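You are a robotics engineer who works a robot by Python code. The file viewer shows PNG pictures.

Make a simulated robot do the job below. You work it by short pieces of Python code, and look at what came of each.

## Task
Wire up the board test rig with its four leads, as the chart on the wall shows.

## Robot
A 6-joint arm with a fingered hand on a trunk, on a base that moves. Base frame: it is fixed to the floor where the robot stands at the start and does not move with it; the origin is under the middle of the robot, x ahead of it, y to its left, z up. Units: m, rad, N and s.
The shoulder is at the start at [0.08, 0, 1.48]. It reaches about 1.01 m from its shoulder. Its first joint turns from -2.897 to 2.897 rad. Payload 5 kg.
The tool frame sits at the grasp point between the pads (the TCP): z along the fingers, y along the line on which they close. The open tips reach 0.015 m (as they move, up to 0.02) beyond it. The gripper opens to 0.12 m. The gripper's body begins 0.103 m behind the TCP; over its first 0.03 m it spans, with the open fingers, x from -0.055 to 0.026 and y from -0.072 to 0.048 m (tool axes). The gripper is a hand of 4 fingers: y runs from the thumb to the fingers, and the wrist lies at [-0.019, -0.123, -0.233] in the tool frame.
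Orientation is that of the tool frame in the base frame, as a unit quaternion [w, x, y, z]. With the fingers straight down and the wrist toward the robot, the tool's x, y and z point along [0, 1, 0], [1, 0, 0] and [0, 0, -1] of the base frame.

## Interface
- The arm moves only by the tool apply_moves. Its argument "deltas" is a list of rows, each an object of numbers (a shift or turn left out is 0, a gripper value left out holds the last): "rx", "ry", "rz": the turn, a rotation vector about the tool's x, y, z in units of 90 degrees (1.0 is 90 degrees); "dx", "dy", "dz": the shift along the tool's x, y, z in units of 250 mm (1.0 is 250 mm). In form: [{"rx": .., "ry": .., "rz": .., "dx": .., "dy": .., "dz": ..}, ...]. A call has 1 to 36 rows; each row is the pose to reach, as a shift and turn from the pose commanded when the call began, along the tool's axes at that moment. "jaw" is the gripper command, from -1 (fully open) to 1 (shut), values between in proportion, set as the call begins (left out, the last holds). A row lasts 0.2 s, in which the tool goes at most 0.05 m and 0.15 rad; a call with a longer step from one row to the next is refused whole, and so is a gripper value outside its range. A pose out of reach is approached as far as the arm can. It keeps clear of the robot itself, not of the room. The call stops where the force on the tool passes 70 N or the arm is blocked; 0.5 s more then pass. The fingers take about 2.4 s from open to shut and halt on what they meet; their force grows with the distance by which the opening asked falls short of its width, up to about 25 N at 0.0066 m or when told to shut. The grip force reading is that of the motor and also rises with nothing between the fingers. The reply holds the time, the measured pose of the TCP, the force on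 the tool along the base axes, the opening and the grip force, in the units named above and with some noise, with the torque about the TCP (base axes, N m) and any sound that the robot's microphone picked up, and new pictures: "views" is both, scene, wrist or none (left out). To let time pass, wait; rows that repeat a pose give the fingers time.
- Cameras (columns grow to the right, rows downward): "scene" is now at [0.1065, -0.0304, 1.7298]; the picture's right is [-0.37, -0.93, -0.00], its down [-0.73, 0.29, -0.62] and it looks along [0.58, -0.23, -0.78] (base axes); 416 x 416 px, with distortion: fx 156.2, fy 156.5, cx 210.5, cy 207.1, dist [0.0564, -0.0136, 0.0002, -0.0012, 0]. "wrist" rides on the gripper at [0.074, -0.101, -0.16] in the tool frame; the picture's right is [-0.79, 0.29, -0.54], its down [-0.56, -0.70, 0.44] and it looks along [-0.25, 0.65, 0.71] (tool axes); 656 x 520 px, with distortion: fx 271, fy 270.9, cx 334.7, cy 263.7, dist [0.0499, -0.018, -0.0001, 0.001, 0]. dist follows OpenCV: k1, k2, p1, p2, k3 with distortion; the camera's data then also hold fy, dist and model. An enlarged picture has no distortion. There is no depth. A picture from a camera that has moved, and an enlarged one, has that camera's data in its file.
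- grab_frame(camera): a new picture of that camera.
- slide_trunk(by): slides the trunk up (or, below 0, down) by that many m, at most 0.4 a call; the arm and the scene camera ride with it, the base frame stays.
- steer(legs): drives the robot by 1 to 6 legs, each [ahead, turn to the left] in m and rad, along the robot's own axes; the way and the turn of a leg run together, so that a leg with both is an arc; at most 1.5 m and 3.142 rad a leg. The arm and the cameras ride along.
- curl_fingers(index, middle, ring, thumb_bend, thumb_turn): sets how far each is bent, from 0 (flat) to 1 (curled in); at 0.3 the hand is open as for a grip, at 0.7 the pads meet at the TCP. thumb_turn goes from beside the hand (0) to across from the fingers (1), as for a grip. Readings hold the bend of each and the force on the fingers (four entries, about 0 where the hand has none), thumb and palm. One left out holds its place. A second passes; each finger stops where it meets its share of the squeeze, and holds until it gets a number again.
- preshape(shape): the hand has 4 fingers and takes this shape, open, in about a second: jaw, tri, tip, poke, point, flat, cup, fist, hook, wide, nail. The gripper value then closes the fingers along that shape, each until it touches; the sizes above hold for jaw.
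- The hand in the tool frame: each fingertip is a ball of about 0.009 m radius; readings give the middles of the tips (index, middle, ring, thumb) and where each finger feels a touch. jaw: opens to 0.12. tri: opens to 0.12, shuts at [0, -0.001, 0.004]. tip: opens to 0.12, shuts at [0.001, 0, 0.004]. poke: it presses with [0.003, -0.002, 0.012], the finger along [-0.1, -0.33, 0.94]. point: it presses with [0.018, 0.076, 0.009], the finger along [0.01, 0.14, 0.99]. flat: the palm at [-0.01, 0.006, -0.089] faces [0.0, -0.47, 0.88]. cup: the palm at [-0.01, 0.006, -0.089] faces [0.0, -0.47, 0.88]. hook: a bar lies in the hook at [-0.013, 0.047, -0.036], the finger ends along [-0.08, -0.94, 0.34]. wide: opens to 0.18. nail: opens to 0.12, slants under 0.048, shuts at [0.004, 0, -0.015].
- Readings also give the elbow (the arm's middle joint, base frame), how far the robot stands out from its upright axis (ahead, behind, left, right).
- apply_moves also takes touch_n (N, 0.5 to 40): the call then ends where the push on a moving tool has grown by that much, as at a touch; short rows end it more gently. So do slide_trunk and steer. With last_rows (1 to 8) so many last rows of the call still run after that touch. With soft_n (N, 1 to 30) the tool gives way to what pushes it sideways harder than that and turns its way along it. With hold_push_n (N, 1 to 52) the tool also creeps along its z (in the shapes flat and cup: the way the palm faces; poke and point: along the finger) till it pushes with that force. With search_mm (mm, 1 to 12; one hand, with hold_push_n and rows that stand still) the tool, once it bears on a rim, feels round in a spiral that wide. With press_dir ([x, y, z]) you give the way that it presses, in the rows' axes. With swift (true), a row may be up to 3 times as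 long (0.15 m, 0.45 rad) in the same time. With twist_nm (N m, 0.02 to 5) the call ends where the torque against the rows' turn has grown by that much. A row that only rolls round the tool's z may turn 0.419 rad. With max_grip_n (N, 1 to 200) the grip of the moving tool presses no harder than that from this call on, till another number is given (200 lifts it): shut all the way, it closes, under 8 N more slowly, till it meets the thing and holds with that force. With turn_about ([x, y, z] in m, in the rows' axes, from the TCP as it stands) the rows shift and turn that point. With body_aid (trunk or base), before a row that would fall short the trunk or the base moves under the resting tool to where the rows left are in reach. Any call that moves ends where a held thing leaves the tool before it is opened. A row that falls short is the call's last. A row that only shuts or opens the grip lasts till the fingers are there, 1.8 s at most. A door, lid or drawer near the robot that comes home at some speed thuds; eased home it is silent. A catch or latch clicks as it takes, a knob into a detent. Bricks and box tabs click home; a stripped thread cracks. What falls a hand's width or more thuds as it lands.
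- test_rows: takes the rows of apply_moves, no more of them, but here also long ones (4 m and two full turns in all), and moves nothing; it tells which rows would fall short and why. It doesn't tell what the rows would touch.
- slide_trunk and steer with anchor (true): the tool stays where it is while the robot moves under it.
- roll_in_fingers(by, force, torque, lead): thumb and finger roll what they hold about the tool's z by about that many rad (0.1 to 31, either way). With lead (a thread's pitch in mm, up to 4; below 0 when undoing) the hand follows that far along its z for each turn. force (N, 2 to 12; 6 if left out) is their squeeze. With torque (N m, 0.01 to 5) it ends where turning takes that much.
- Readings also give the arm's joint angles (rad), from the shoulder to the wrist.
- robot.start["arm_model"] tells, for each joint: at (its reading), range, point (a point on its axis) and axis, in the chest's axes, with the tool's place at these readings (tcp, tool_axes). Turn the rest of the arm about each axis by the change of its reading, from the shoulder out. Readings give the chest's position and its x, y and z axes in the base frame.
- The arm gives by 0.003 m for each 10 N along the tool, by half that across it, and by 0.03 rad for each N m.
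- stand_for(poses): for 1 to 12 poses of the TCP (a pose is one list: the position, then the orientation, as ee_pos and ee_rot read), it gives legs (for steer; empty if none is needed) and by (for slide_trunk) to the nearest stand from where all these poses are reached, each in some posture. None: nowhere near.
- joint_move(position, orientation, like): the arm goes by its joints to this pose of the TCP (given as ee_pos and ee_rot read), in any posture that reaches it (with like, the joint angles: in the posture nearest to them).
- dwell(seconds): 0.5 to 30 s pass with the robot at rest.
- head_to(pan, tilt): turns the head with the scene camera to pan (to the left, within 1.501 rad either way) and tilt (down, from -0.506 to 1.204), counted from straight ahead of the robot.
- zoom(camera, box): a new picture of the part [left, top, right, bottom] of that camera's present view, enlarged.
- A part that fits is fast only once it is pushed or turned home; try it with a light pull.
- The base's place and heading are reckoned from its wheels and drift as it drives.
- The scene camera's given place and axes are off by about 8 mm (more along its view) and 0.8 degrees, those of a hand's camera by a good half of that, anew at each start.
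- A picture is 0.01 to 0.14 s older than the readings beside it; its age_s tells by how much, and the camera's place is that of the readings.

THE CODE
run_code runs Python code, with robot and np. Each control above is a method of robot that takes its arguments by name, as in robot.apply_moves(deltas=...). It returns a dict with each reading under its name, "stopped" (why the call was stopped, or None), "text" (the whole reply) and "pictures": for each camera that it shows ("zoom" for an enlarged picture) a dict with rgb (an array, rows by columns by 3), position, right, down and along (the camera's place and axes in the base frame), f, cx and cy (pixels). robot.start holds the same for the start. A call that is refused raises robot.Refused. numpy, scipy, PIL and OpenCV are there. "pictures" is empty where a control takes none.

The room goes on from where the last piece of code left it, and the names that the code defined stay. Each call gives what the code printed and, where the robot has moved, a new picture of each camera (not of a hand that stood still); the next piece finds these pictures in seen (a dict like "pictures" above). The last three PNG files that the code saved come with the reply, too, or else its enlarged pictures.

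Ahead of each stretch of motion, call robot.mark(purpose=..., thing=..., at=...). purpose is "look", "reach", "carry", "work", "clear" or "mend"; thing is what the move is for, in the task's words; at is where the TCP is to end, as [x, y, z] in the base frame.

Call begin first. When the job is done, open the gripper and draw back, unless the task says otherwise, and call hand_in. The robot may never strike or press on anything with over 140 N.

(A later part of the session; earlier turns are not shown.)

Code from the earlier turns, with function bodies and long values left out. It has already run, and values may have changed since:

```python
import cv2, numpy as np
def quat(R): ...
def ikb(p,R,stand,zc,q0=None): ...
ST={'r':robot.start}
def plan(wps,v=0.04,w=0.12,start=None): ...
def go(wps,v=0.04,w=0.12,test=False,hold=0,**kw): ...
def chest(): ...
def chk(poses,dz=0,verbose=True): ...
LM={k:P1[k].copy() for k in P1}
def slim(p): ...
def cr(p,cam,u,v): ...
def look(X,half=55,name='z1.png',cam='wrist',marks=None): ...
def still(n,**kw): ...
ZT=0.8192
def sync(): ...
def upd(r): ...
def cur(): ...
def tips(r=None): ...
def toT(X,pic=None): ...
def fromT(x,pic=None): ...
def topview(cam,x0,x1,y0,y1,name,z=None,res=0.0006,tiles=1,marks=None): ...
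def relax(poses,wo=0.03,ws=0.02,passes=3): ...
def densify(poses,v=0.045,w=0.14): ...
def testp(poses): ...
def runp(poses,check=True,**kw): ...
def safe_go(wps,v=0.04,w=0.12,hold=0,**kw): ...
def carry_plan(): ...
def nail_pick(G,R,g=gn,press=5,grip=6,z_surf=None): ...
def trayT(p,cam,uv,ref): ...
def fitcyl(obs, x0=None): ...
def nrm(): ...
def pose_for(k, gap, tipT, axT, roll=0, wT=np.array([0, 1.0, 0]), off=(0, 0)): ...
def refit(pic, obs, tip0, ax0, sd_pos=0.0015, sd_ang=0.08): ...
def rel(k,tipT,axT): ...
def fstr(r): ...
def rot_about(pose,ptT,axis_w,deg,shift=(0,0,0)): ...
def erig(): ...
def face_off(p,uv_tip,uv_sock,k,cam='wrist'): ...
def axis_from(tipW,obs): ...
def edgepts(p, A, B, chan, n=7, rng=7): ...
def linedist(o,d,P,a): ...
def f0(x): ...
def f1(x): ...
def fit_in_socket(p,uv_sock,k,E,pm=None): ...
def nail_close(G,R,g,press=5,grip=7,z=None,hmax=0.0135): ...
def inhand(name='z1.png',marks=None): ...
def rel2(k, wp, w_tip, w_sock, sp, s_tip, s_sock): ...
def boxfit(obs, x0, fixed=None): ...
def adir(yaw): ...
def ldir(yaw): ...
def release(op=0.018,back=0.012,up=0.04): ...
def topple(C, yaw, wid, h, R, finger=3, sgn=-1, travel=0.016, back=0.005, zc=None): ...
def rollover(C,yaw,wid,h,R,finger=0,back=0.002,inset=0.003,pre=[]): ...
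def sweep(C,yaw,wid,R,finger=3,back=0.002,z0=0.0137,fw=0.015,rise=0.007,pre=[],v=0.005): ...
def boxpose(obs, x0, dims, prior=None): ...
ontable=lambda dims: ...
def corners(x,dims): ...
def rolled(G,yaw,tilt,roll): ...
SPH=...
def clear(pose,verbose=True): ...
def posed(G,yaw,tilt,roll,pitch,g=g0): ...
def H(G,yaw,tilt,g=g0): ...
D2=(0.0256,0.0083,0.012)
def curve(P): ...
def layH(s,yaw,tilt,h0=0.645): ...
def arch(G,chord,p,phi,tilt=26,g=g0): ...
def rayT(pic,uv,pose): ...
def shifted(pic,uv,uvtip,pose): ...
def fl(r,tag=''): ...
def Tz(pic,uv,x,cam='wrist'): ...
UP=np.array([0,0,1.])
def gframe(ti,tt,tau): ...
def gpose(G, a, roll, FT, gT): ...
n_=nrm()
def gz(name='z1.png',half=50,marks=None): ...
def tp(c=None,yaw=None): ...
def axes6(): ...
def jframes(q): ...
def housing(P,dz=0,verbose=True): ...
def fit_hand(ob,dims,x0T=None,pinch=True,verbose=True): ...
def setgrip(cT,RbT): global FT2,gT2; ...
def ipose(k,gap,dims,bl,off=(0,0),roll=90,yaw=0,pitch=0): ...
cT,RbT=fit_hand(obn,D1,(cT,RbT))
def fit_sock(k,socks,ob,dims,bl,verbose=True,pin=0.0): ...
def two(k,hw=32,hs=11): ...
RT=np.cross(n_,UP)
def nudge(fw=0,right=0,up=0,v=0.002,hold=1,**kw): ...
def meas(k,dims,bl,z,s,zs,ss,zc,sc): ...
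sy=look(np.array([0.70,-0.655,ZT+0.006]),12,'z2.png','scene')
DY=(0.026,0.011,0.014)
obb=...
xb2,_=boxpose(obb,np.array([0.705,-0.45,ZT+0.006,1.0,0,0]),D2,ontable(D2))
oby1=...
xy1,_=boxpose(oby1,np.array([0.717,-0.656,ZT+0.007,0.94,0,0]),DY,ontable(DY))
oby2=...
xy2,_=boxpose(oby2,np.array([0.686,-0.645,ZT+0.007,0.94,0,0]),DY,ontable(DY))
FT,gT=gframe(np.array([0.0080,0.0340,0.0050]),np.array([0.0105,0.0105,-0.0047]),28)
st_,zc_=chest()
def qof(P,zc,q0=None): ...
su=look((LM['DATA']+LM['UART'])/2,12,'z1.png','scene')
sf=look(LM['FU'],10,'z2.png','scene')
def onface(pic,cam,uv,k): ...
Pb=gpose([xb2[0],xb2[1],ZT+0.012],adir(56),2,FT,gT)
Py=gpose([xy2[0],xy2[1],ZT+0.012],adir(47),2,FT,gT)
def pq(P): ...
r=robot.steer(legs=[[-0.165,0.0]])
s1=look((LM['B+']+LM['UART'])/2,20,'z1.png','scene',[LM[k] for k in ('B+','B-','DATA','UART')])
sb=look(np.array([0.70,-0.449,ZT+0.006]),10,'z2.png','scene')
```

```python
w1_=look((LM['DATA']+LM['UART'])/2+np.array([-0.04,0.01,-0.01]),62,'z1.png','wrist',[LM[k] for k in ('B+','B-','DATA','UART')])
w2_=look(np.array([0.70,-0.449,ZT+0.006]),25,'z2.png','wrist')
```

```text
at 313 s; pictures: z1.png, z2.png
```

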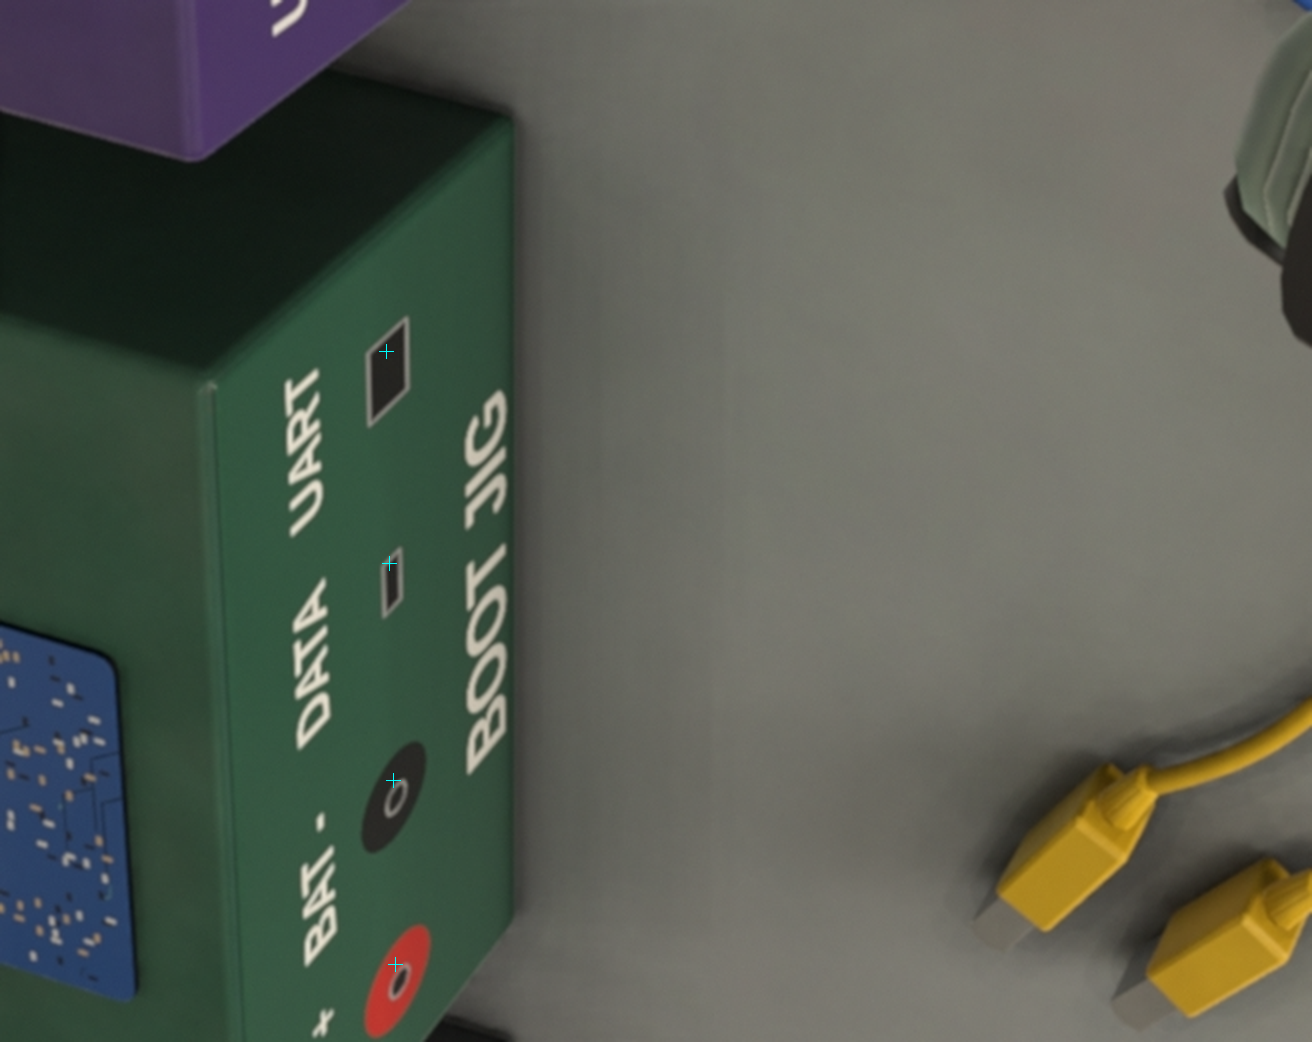

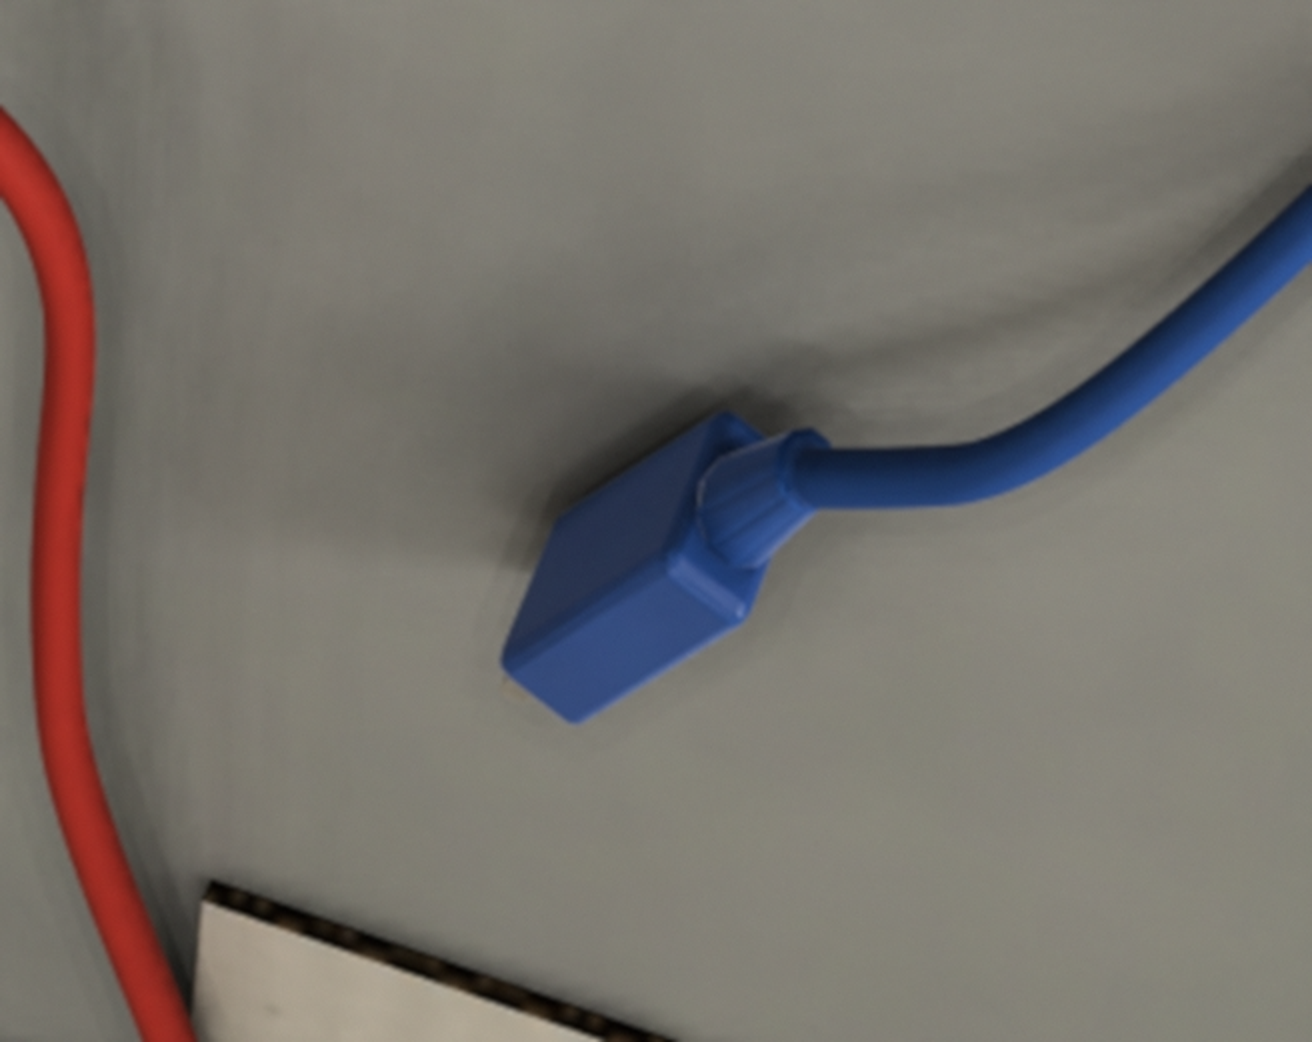

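```python
def tri2(a,b):
    A=np.zeros((3,3)); y=np.zeros(3)
    for c,d in (a,b):
        M=np.eye(3)-np.outer(d,d); A+=M; y+=M@c
    X=np.linalg.solve(A,y); return X,[np.linalg.norm(np.cross(X-c,d)) for c,d in (a,b)]
ds=[]
for k,uw,us in (('DATA',(392,583),(480,401)),('UART',(388,372),(605,367)),('B-',(396,797),(341,438)),('B+',(400,982),(212,473))):
    X,e=tri2(cr(w1_,'wrist',*uw),cr(s1,'scene',*us)); ds.append(X-LM[k]); print(k,((X-LM[k])*1e3).round(1),np.round(np.array(e)*1e3,2))
obs_=[(sb,'scene',(338,370),(1,-1,1)),(sb,'scene',(323,405),(1,1,1)),(sb,'scene',(334,446),(1,1,-1)),(sb,'scene',(475,390),(-1,-1,1)),(sb,'scene',(466,424),(-1,1,1)),(sb,'scene',(472,467),(-1,1,-1))]
obw_=[(w2_,'wrist',(498,662),(1,-1,1)),(w2_,'wrist',(573,727),(1,1,1)),(w2_,'wrist',(555,517),(1,-1,-1)),(w2_,'wrist',(665,560),(-1,-1,1)),(w2_,'wrist',(749,618),(-1,1,1)),(w2_,'wrist',(724,406),(-1,-1,-1))]
for ob in (obs_,obw_,obs_+obw_): xb2,_=boxpose(ob,xb2,D2,ontable(D2))
```

```text
DATA [-1.5  2.6  1.1] [0.38 0.38]
UART [-1.6  2.5  1.3] [0.39 0.39]
B- [-1.3  2.4  0.9] [0.26 0.26]
B+ [-1.7  2.4  1. ] [0.22 0.22]
centre [ 0.6997 -0.4472] z-ZT 6.7 yaw,pitch,roll [56.2 -1.5  5.6] rms 0.21
centre [ 0.7003 -0.445 ] z-ZT 6.7 yaw,pitch,roll [55.4 -3.2 -1.1] rms 0.36
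centre [ 0.6998 -0.447 ] z-ZT 7.8 yaw,pitch,roll [55.4 -3.4 -1.3] rms 0.62
at 313 s; pictures: none, as the robot has not moved
```

```python
LM0={k:v.copy() for k,v in LM.items()}
for k in LM: LM[k]=LM[k]+np.array([-0.0015,0.0025,0])
xb2=np.array([0.6998,-0.4465,ZT+0.0062,np.radians(55.7),0,0])
r=robot.curl_fingers(index=0.485,thumb_bend=0.79,thumb_turn=0.98); fl(r,'set')
f=np.array(r['fingertips'])
def pickframe(thick,tau=28):
    f=np.array(ST['r']['fingertips']); tt=f[3].copy(); ti=np.array([0.0080,0,0.0052])
    L=thick+0.0168; ti[1]=tt[1]+np.sqrt(L**2-(ti[0]-tt[0])**2-(ti[2]-tt[2])**2)
    FT,g=gframe(ti,tt,tau); return FT,tt
def pickpose(c,yw,thick,FT,tt,gap=0.0015,h=0.012,along=-0.0035,roll=3,hd=None):
    G=np.array(c[:3])+adir(yw)*along+ldir(yw)*(thick/2+0.009+gap); G[2]=ZT+h
    return gpose(G,adir(yw if hd is None else hd),roll,FT,tt)
FT,ttT=pickframe(0.0083); print(FT.T.round(2))
SPH['iTip']=(tuple(f[0]),0.009); SPH['tTip']=(tuple(f[3]),0.009)
Ph=pickpose(xb2,55.7,0.0083,FT,ttT,gap=0.003,h=0.036)
Pm=gpose([0.655,-0.66,0.95],adir(25),42,FT,ttT)
Pn=gpose([0.683,-0.475,0.885],adir(50),8,FT,ttT)
pc=plan([Pm,Pn,Ph],v=0.04,w=0.13); print(len(pc)); chk(pc); print(testp(pc))
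chk([pickpose(xb2,55.7,0.0083,FT,ttT)])
print(testp(plan([Pm,Pn,pickpose(xb2,55.7,0.0083,FT,ttT)],v=0.04,w=0.13)))
for P in pc[::3]: clear(P); print()
```

```text
set fingers [0.48, 0.93, 0.95, 0.79, 1.0] 0.0188 [[7.7, 41.2, 5.2], [-12.3, -4.1, -56.1], [-33.0, -8.3, -65.5], [7.1, 9.4, -4.1]] [0.0, 0.0, 0.0, 0.1, 0.0, 0.1] 0.1
[[ 0.88 -0.2   0.42]
 [ 0.04  0.93  0.37]
 [-0.47 -0.31  0.83]]
16
n 16 worst 0.0 min [ 0.13 -0.2   0.72 -0.21 -2.    0.81] max [ 1.13  1.07  2.14  0.54 -0.84  1.07] end [ 0.13 -0.2   2.04 -0.21 -0.84  0.81]
every row is in reach
n 1 worst 0.0 min [ 0.13 -0.2   1.98 -0.22 -0.77  0.83] max [ 0.13 -0.2   1.98 -0.22 -0.77  0.83] end [ 0.13 -0.2   1.98 -0.22 -0.77  0.83]
every row is in reach
table iTip 159  box iTip 217 
table iTip 136  box iTip 190 
table iTip 112  box iTip 164 
table iTip 90  box iTip 140 
table iTip 67  box iTip 121 
table tTip 27  box iTip 118
at 314 s; pictures: scene, wrist
```

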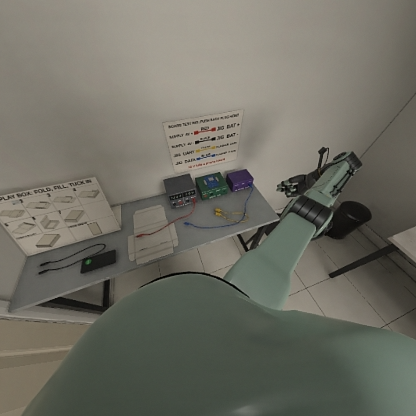

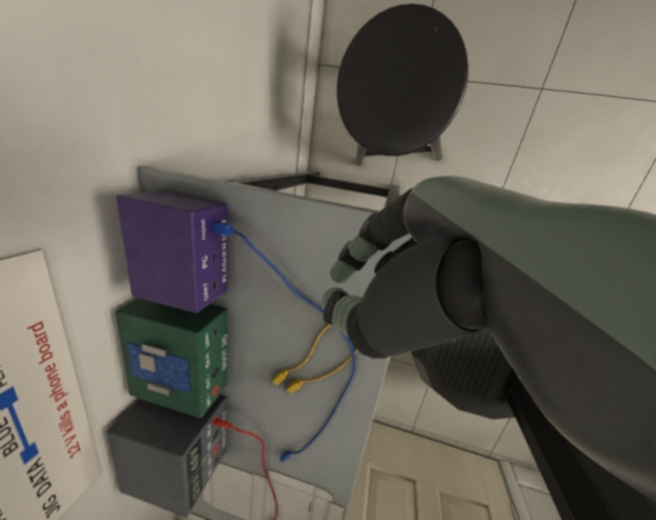

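```python
r=robot.curl_fingers(thumb_bend=0.795,thumb_turn=0.945); fl(r,'set')
f=np.array(r['fingertips']); SPH['tTip']=(tuple(f[3]),0.009)
FT,ttT=pickframe(0.0083); print(FT.T.round(2))
Ph=pickpose(xb2,55.7,0.0083,FT,ttT,gap=0.003,h=0.034)
Pm=gpose([0.655,-0.66,0.94],adir(25),42,FT,ttT)
Pn=gpose([0.683,-0.475,0.885],adir(50),8,FT,ttT)
pc=plan([Pm,Pn,Ph],v=0.04,w=0.13); chk(pc)
t=testp(plan([Pm,Pn,pickpose(xb2,55.7,0.0083,FT,ttT)],v=0.04,w=0.13)); print(t)
r=runp(pc+[pc[-1]],max_grip_n=6); fl(r,'hover'); print(r['stopped'],r['ee_pos'],cur()[0])
tp(xb2[:3],55.7)
za=gz('z1.png',55)
```

```text
set fingers [0.48, 0.93, 0.95, 0.79, 0.99] 0.0192 [[7.7, 41.2, 5.2], [-12.3, -4.1, -56.1], [-33.0, -8.3, -65.5], [11.1, 9.1, -3.8]] [0.1, 0.0, 0.0, 0.1, 0.0, 0.1] 0.1
[[ 0.88 -0.07  0.48]
 [-0.12  0.93  0.36]
 [-0.47 -0.37  0.8 ]]
n 16 worst 0.0 min [ 0.24 -0.22  0.72  0.05 -1.95  0.45] max [ 1.14  1.06  2.13  0.55 -0.7   1.05] end [ 0.24 -0.22  2.01  0.1  -0.7   0.45]
every row is in reach
hover fingers [0.48, 0.93, 0.95, 0.79, 0.99] 0.0193 [[7.7, 41.2, 5.2], [-12.3, -4.1, -56.1], [-33.0, -8.3, -65.5], [11.1, 9.1, -3.8]] [0.1, 0.1, 0.0, 0.0, 0.1, 0.0] 0.1
None [0.6776, -0.4417, 0.8421] [ 0.677 -0.441  0.843]
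index along -1.9 left -17.9 h 36.5
thumb along -1.0 left 15.6 h 35.1
at 319 s; pictures: scene, wrist, z1.png
```

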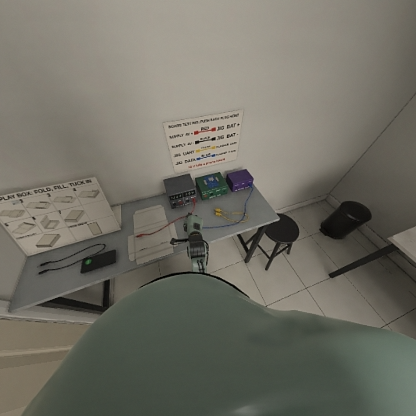

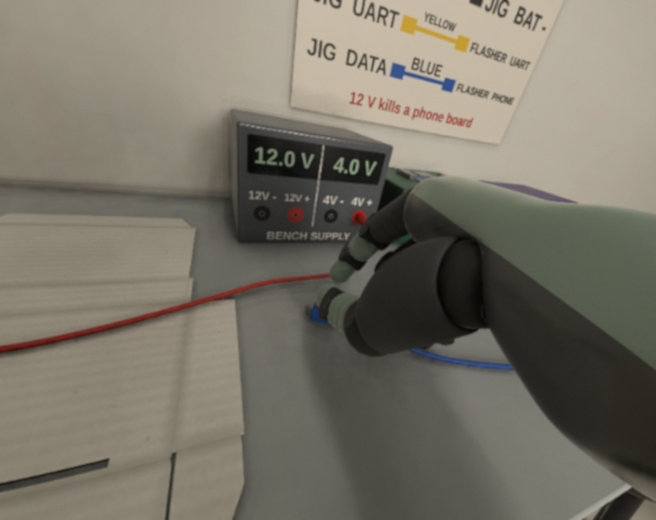

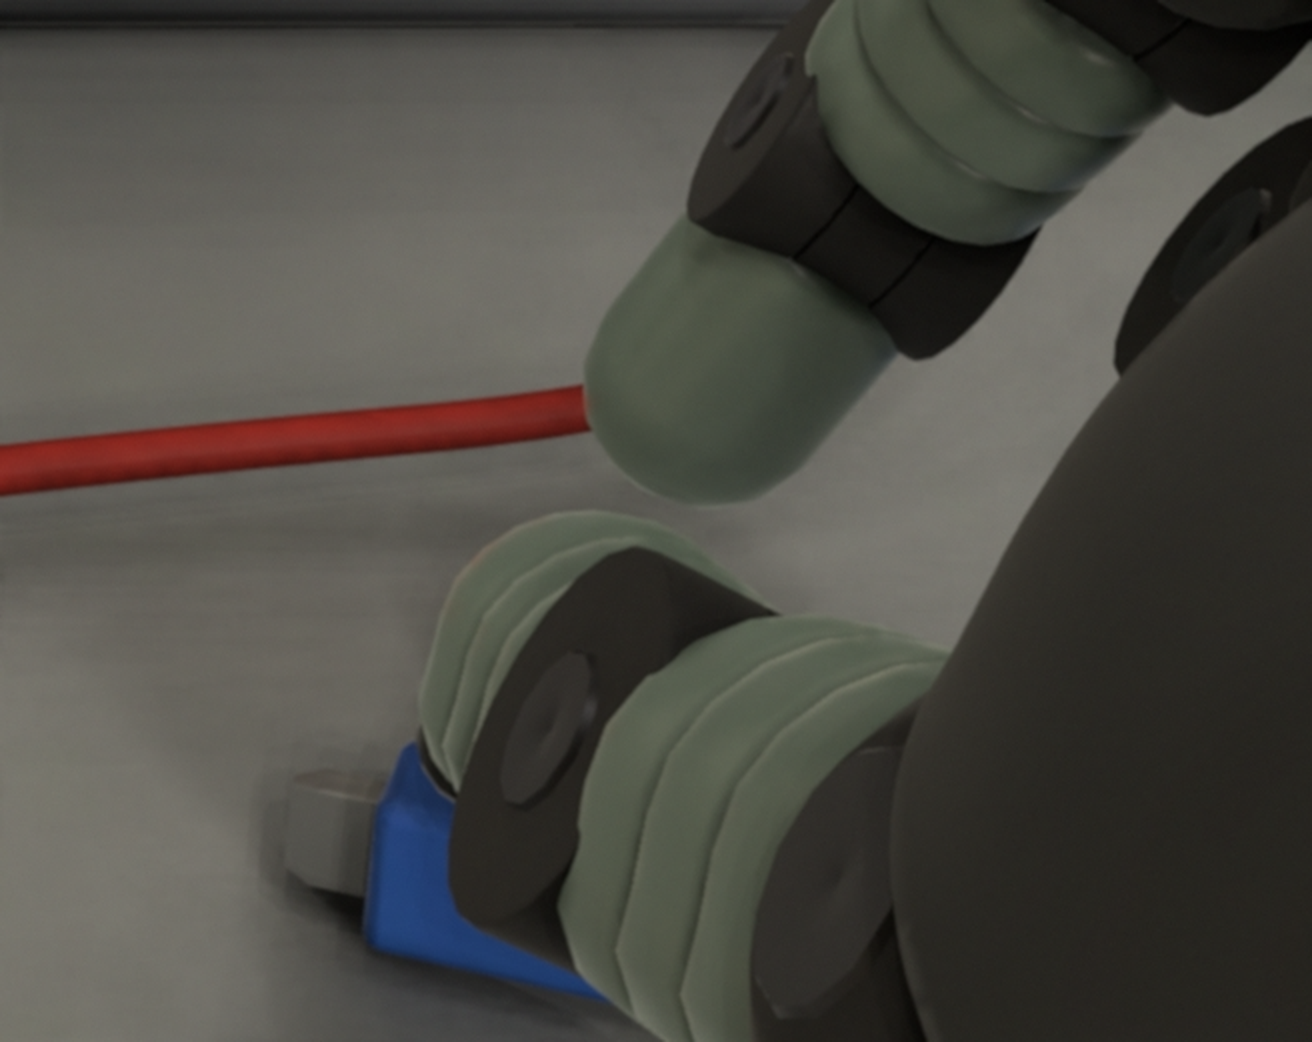

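```python
ob=[(za,'wrist',(408,739),(1,-1,1)),(za,'wrist',(375,815),(1,1,1)),(za,'wrist',(363,950),(1,1,-1))]
xa,_=boxpose(ob,xb2,D2,ontable(D2))
xc,_=boxpose(ob+obw_+obs_,xb2,D2,ontable(D2))
c=(xa[:3]+xb2[:3])/2
# correct by where the fingertips really are
def aim_thumb(c,yw,thick,gap,h,along):
    T=tips(); G=np.array(c[:3])+adir(yw)*along+ldir(yw)*(thick/2+0.009+gap); G[2]=ZT+h
    p,R=cur(); return (p+G-T[3],R)
Pd=aim_thumb(c,55.7,0.0083,0.0025,0.0145,-0.0045)
r=go([Pd],v=0.005,hold=1); fl(r,'down'); print(r['stopped'],r['contact_force'],r.get('touch'),r['ee_pos'],cur()[0])
tp(c,55.7)
zb=gz('z1.png',45)
```

```text
centre [ 0.6982 -0.4463] z-ZT 6.9 yaw,pitch,roll [54.8 -3.4 -1.5] rms 0.07
centre [ 0.6996 -0.4467] z-ZT 7.3 yaw,pitch,roll [56.6 -4.7 -1.7] rms 1.16
down fingers [0.48, 0.93, 0.95, 0.79, 0.99] 0.0193 [[7.7, 41.2, 5.2], [-12.3, -4.1, -56.1], [-33.0, -8.3, -65.5], [11.1, 9.1, -3.8]] [0.0, 0.0, 0.1, 0.0, 0.0, 0.1] 0.2
None [0.3, -0.5, -0.3] None [0.6729, -0.4457, 0.8212] [ 0.6735 -0.4449  0.8202]
index along -6.9 left -17.9 h 13.7
thumb along -5.9 left 15.5 h 12.3
at 321 s; pictures: scene, wrist, z1.png
```

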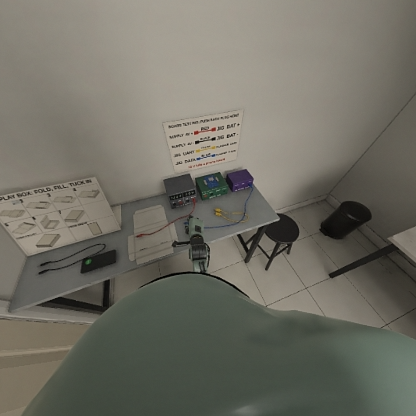

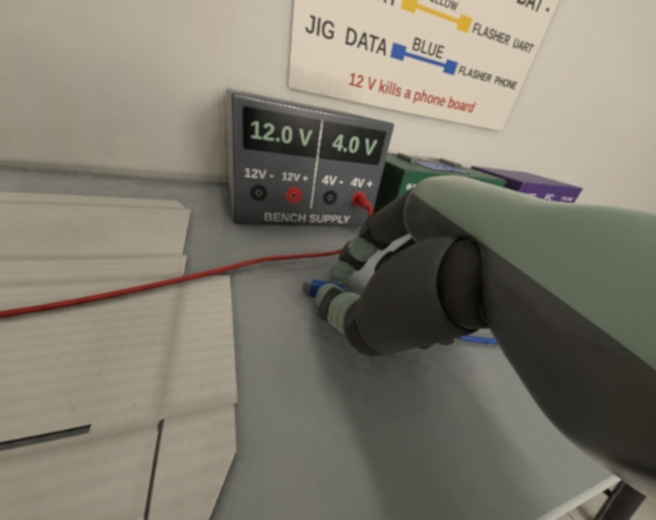

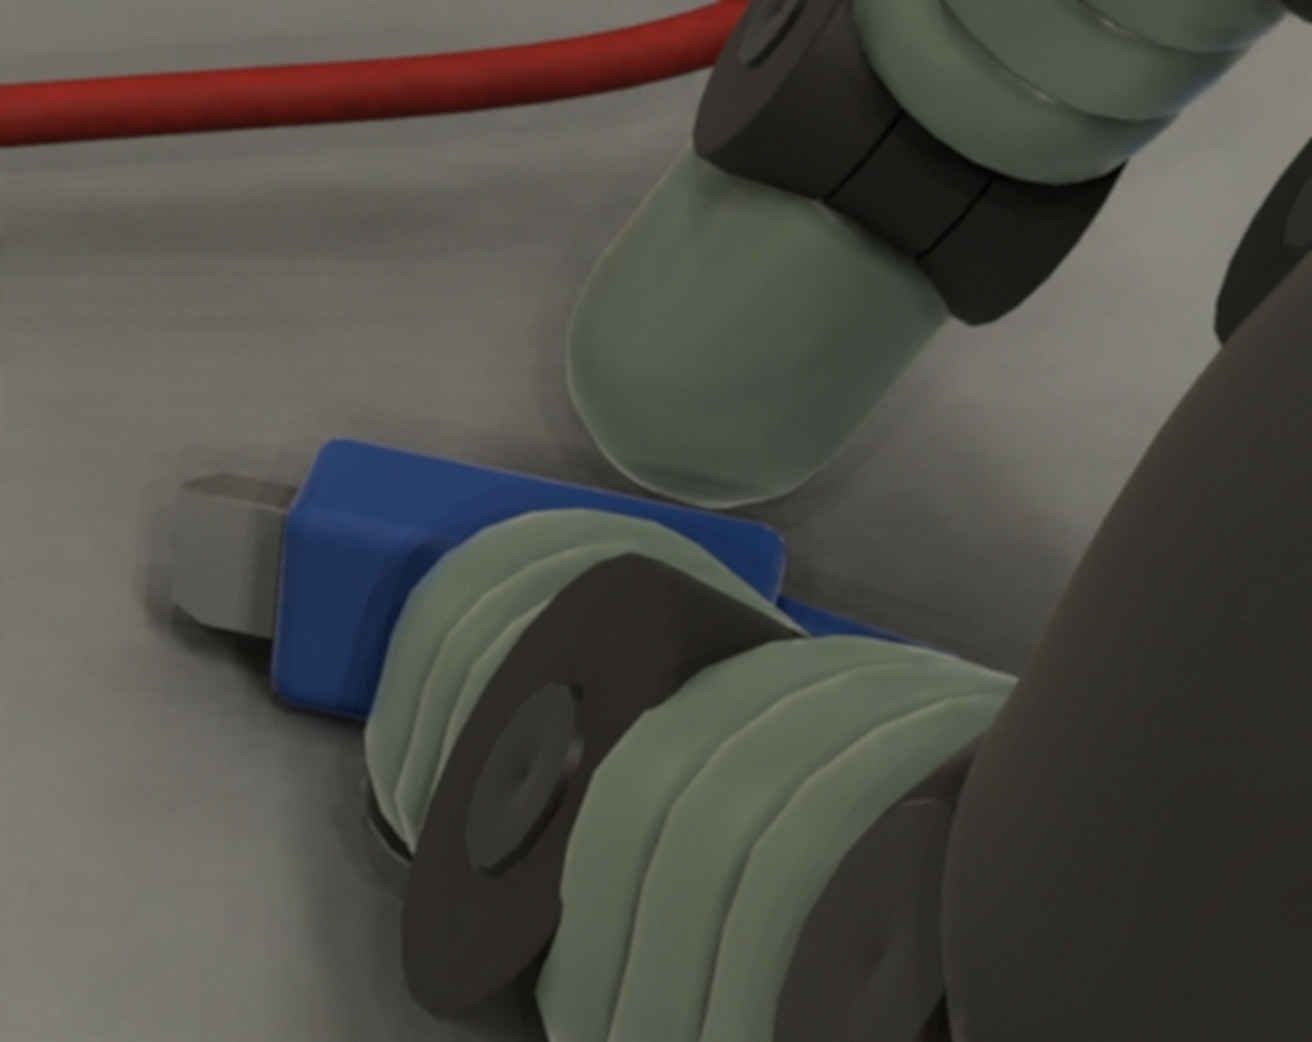

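```python
ob=[(zb,'wrist',(333,434),(1,-1,1)),(zb,'wrist',(285,518),(1,1,1)),(zb,'wrist',(269,704),(1,1,-1)),(zb,'wrist',(789,530),(-1,-1,1))]
xa,_=boxpose(ob,xb2,D2,ontable(D2))
f=np.array(ST['r']['fingertips'])
def reltips(pic,x):
    f=np.array(ST['r']['fingertips']); yw=np.degrees(x[3])
    for i,nm in((0,'index'),(3,'thumb')):
        X=fromT(f[i],pic); e=X-x[:3]; print(nm,'along %.1f left %.1f h %.1f'%(e@adir(yw)*1e3,e@ldir(yw)*1e3,(X[2]-ZT)*1e3))
reltips(zb,xa)
def hmove(yw,fw=0,left=0,up=0,v=0.002,hold=1,**kw):
    p,R=cur(); r=go([(p+(adir(yw)*fw+ldir(yw)*left+UP*up)*1e-3,R)],v=v,hold=hold,**kw)
    print(r['stopped'],r['contact_force'],r['finger forces'],(np.array(r['fingertips'])[[0,3]]*1e3).round(1).tolist(),r.get('touch')); return r
r=hmove(55.7,0.5,-0.5,-1.0)
if r['finger forces'][4]<0.4: r=hmove(55.7,0,0,-0.8)
zc=gz('z1.png',45)
```

```text
centre [ 0.6975 -0.4466] z-ZT 6.8 yaw,pitch,roll [53.9 -3.8 -0.3] rms 0.35
index along -5.3 left -19.2 h 13.7
thumb along -5.3 left 14.2 h 12.3
None [-0.3, -0.5, -0.3] [0.1, 0.0, 0.0, 0.0, 0.0, 0.0] [[7.7, 41.2, 5.2], [11.1, 9.1, -3.8]] None
None [0.3, -0.5, 2.3] [0.1, 0.1, 0.0, 0.0, 1.2, 0.1] [[7.7, 41.2, 5.2], [12.8, 9.3, -5.1]] [None, None, None, [0.0063, 0.0103, 0.007]]
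at 322 s; pictures: scene, wrist, z1.png
```

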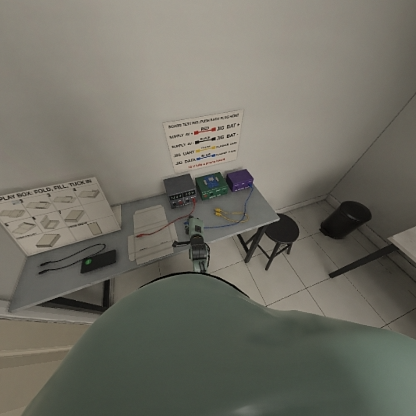

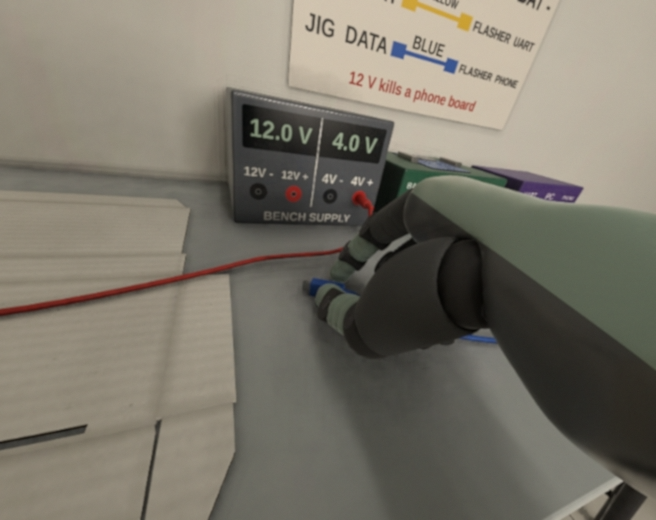

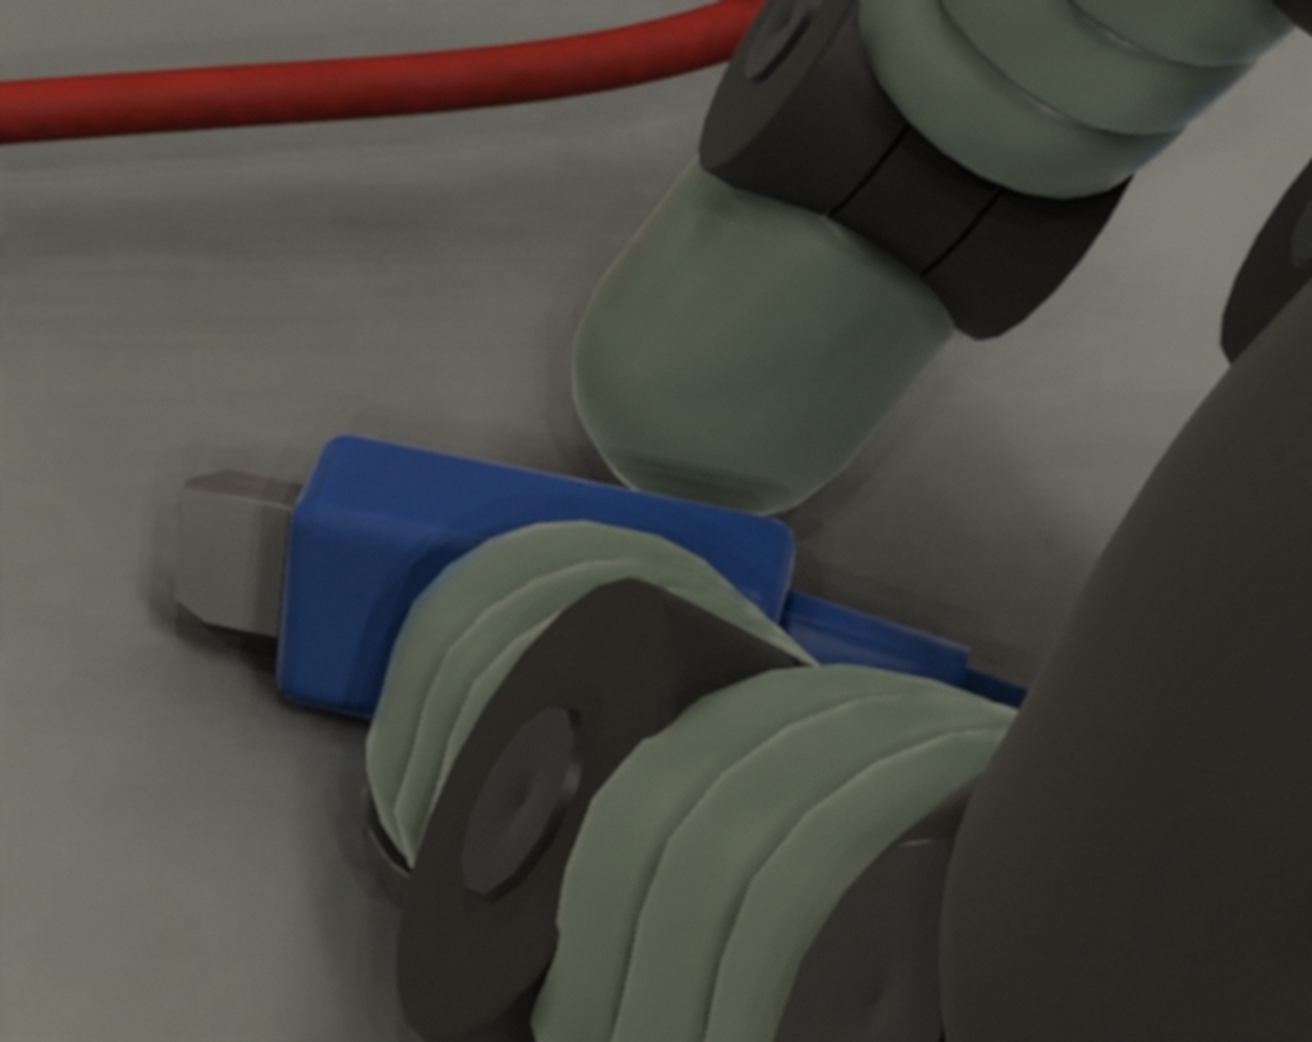

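```python
r=robot.curl_fingers(index=0.575); fl(r,'close'); print(r['contact_force'],r.get('touch'))
zd=gz('z1.png',45)
```

```text
close fingers [0.53, 0.93, 0.95, 0.77, 0.98] 0.0123 [[7.9, 34.7, 4.8], [-12.3, -4.1, -56.1], [-33.0, -8.3, -65.5], [12.8, 9.3, -5.1]] [0.4, 0.0, 0.0, 0.0, 0.4, 0.0] 0.5
[0.7, 0.0, 0.5] [[0.0081, 0.0263, 0.002], None, None, [0.0112, 0.016, 0.0001]]
at 323 s; pictures: scene, wrist, z1.png
```

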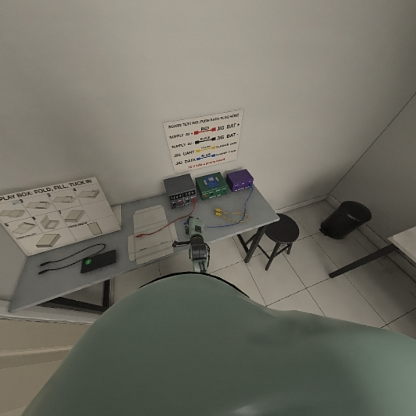

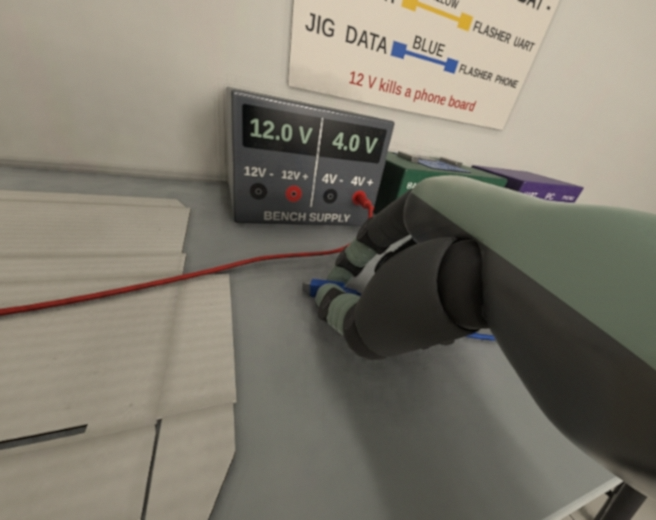

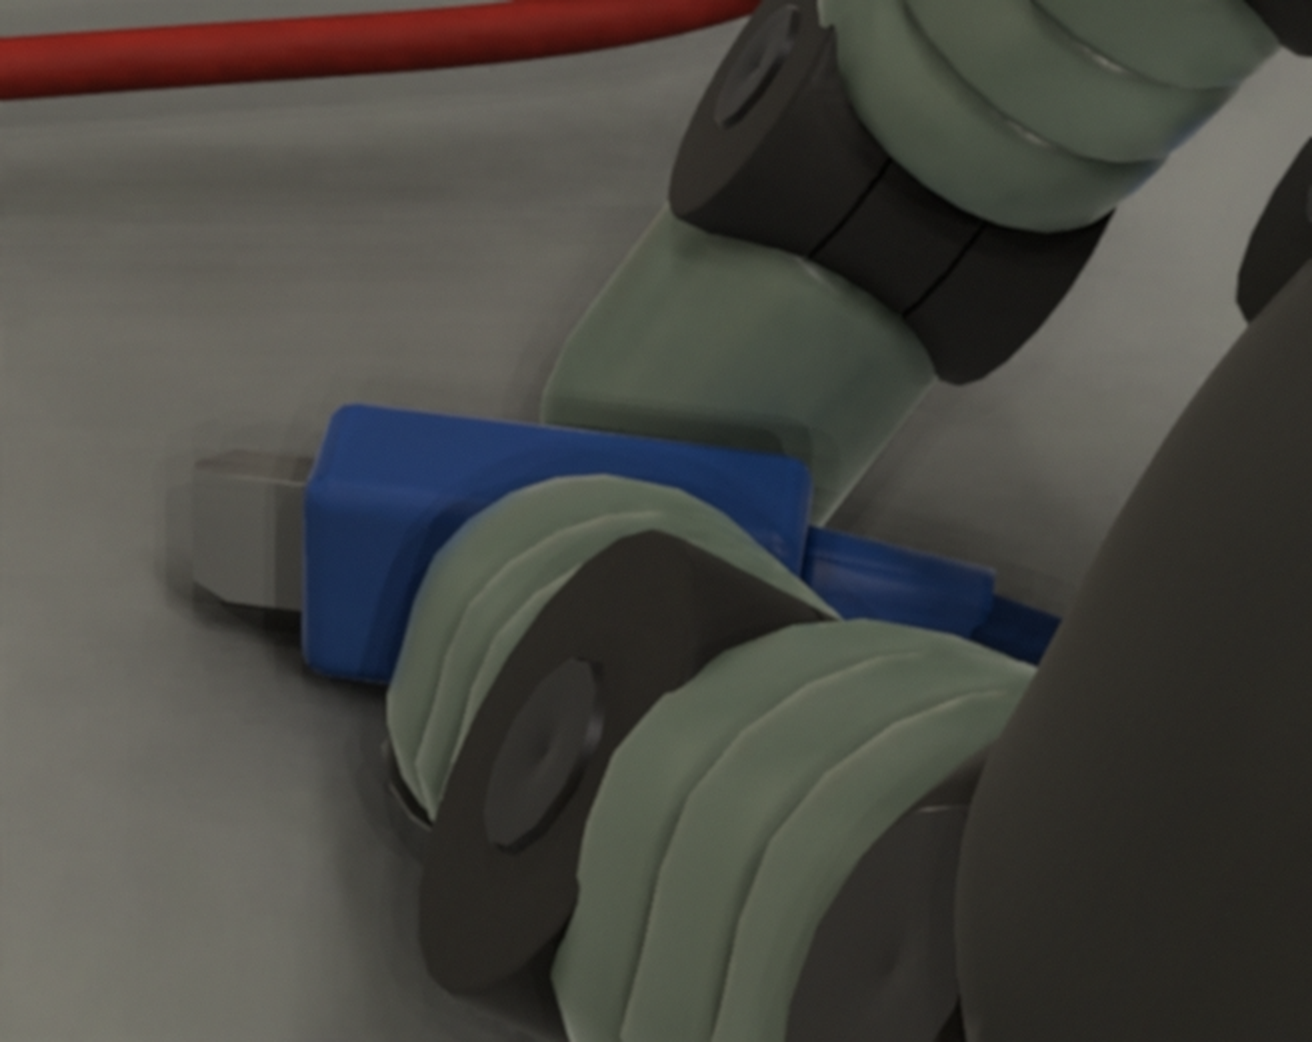

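```python
r=still(1,max_grip_n=16); fl(r,'g16')
r=robot.curl_fingers(index=0.605,thumb_bend=0.835); fl(r,'firm'); print(r['contact_force'],r.get('touch'))
ze=gz('z1.png',45)
robot.mark(purpose='carry',thing='blue lead, small plug to JIG DATA',at=list(map(float,ipose('DATA',0.003,D2,0.0063)[0])))
r=hmove(55.7,0,0,10,v=0.004,hold=0)
zf=gz('z2.png',45)
```

```text
g16 fingers [0.55, 0.93, 0.95, 0.78, 0.98] 0.0089 [[8.8, 31.3, 5.6], [-12.3, -4.1, -56.1], [-33.0, -8.3, -65.5], [12.5, 8.7, -4.1]] [4.1, 0.0, 0.0, 0.0, 6.4, 0.1] 5.0
firm fingers [0.55, 0.93, 0.95, 0.77, 0.97] 0.009 [[8.7, 31.3, 6.0], [-12.3, -4.1, -56.1], [-33.0, -8.3, -65.5], [14.9, 12.1, -8.0]] [7.2, 0.0, 0.0, 0.0, 4.7, 0.0] 6.3
[-0.9, -0.5, 3.8] [[0.0069, 0.0299, 0.005], None, None, [0.0119, 0.0175, -0.002]]
None [0.0, -1.1, -0.4] [4.6, 0.1, 0.1, 0.0, 5.1, 0.1] [[7.3, 28.4, 5.8], [15.0, 16.6, -11.6]] [[0.0084, 0.0302, -0.0024], None, None, [0.0127, 0.0212, -0.0042]]
at 326 s; pictures: scene, wrist, z1.png, z2.png
```

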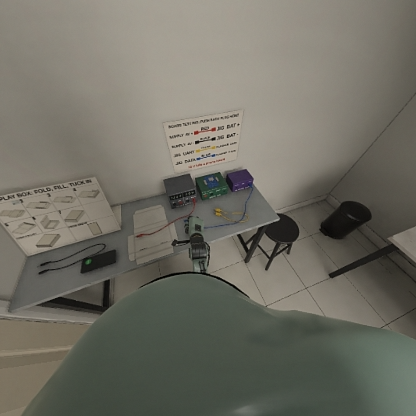

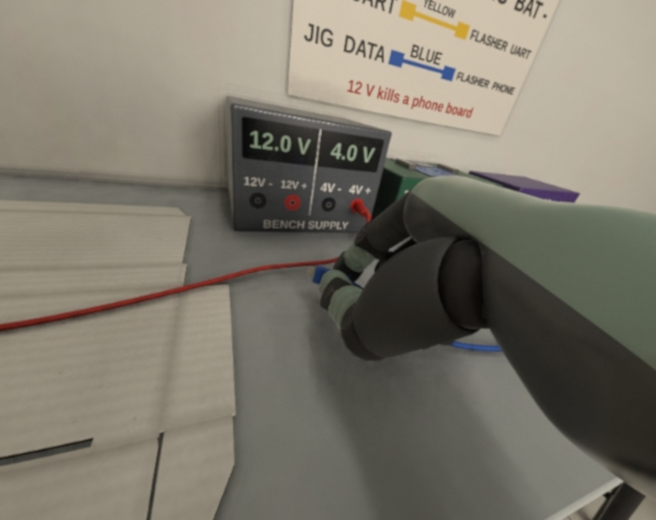

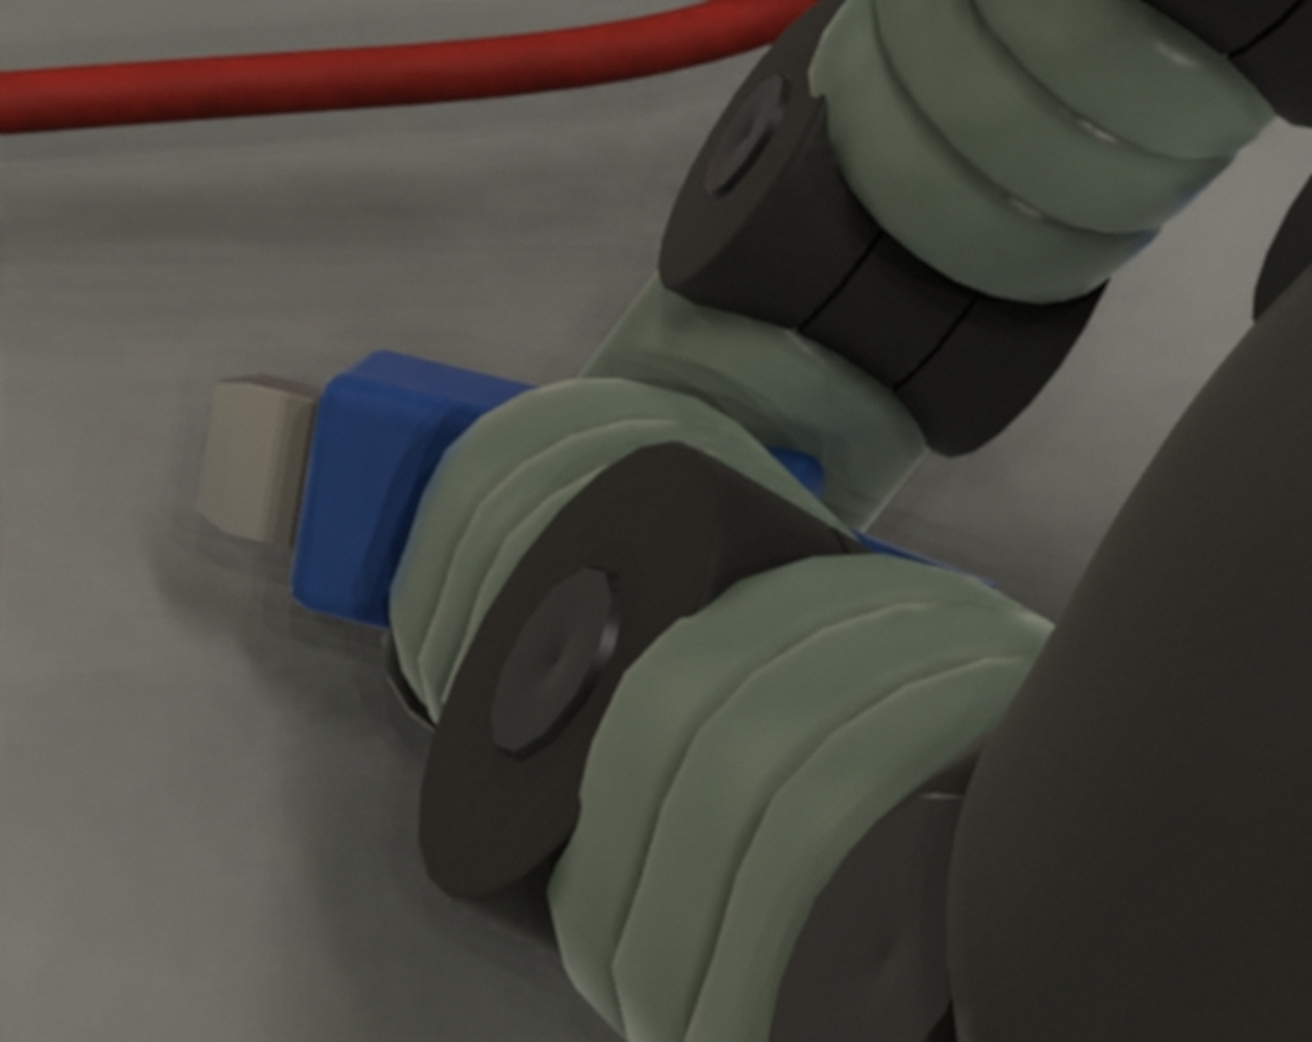

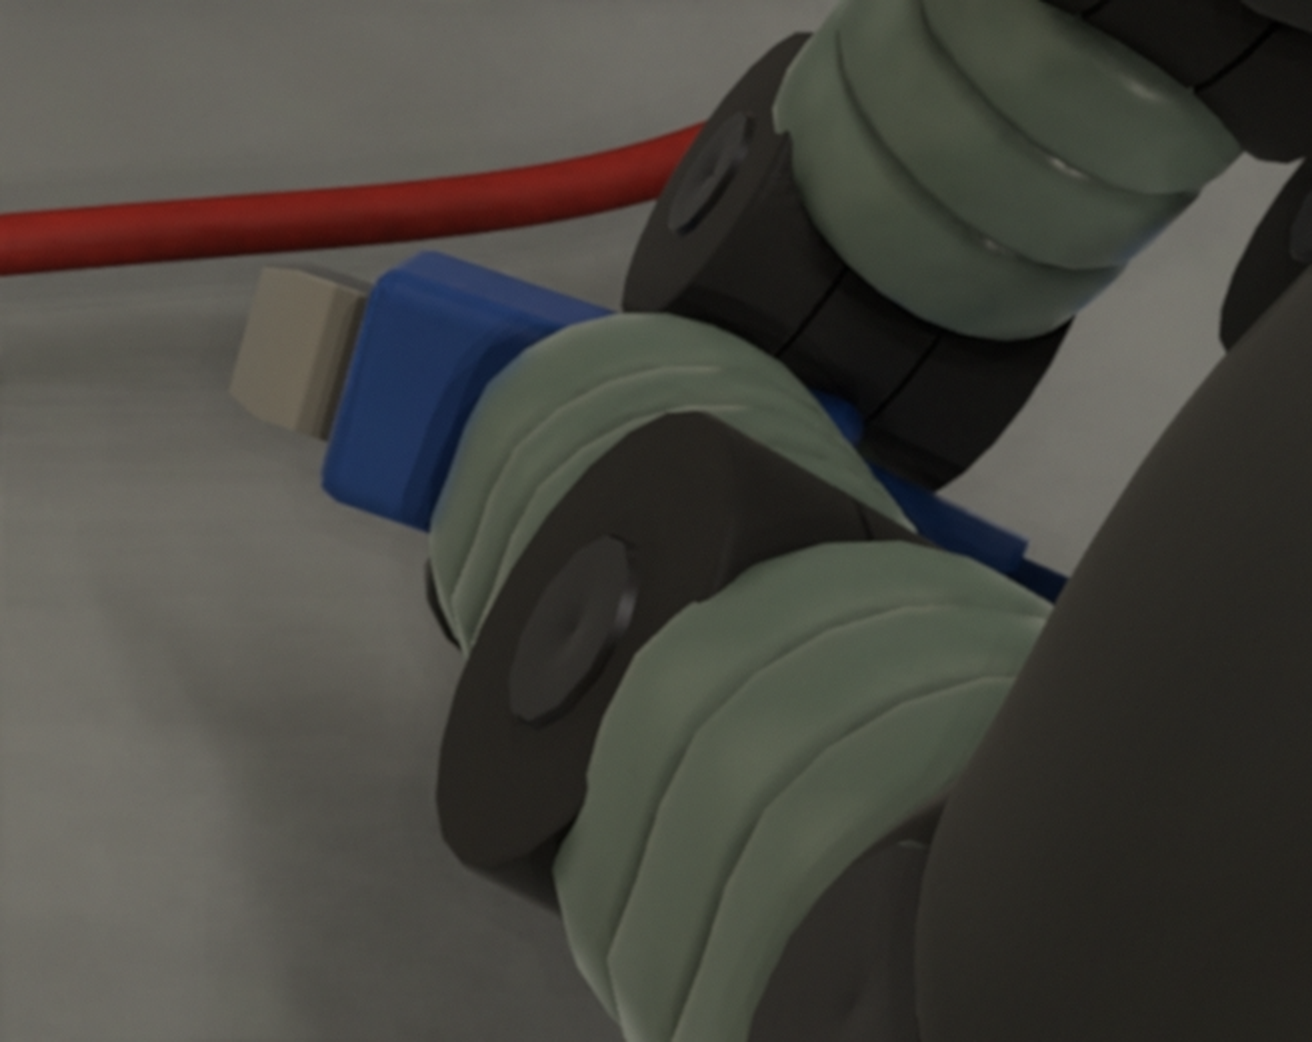

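```python
obf=[(zf,'wrist',(431,247),(1,-1,1)),(zf,'wrist',(376,279),(1,1,1)),(zf,'wrist',(317,494),(1,1,-1)),(zf,'wrist',(868,409),(-1,-1,1))]
cT,RbT=fit_hand(obf,D2,(np.array([0.015,0.025,0.0]),RbT))
cT,RbT=fit_hand(obf,D2,(cT,RbT),pinch=False)
for t in (r['touch'][0],r['touch'][3]): print(((np.array(t)-cT)@RbT*1e3).round(1))
p,R=cur(); sg=look(p+R@cT,11,'z2.png','scene')
```

```text
centre [15.3 25.2 -1.5] axis [0.843 0.116 0.525] normal [-0.374  0.828  0.418] d [-0.344  0.527  0.777] rms 0.13
 index in plug [-2.6 -8.7 -6.7] thumb [-6.6 11.2  2.7]
centre [14.7 26.8  0.4] axis [0.854 0.102 0.51 ] normal [-0.355  0.832  0.426] d [-0.344  0.527  0.777] rms 0.10
 index in plug [-3.4 -6.3 -6. ] thumb [-6.9 13.7  3.5]
[-6.5 -3.9  1.6]
[-4.6  5.9 -0.4]
at 326 s; pictures: z2.png
```

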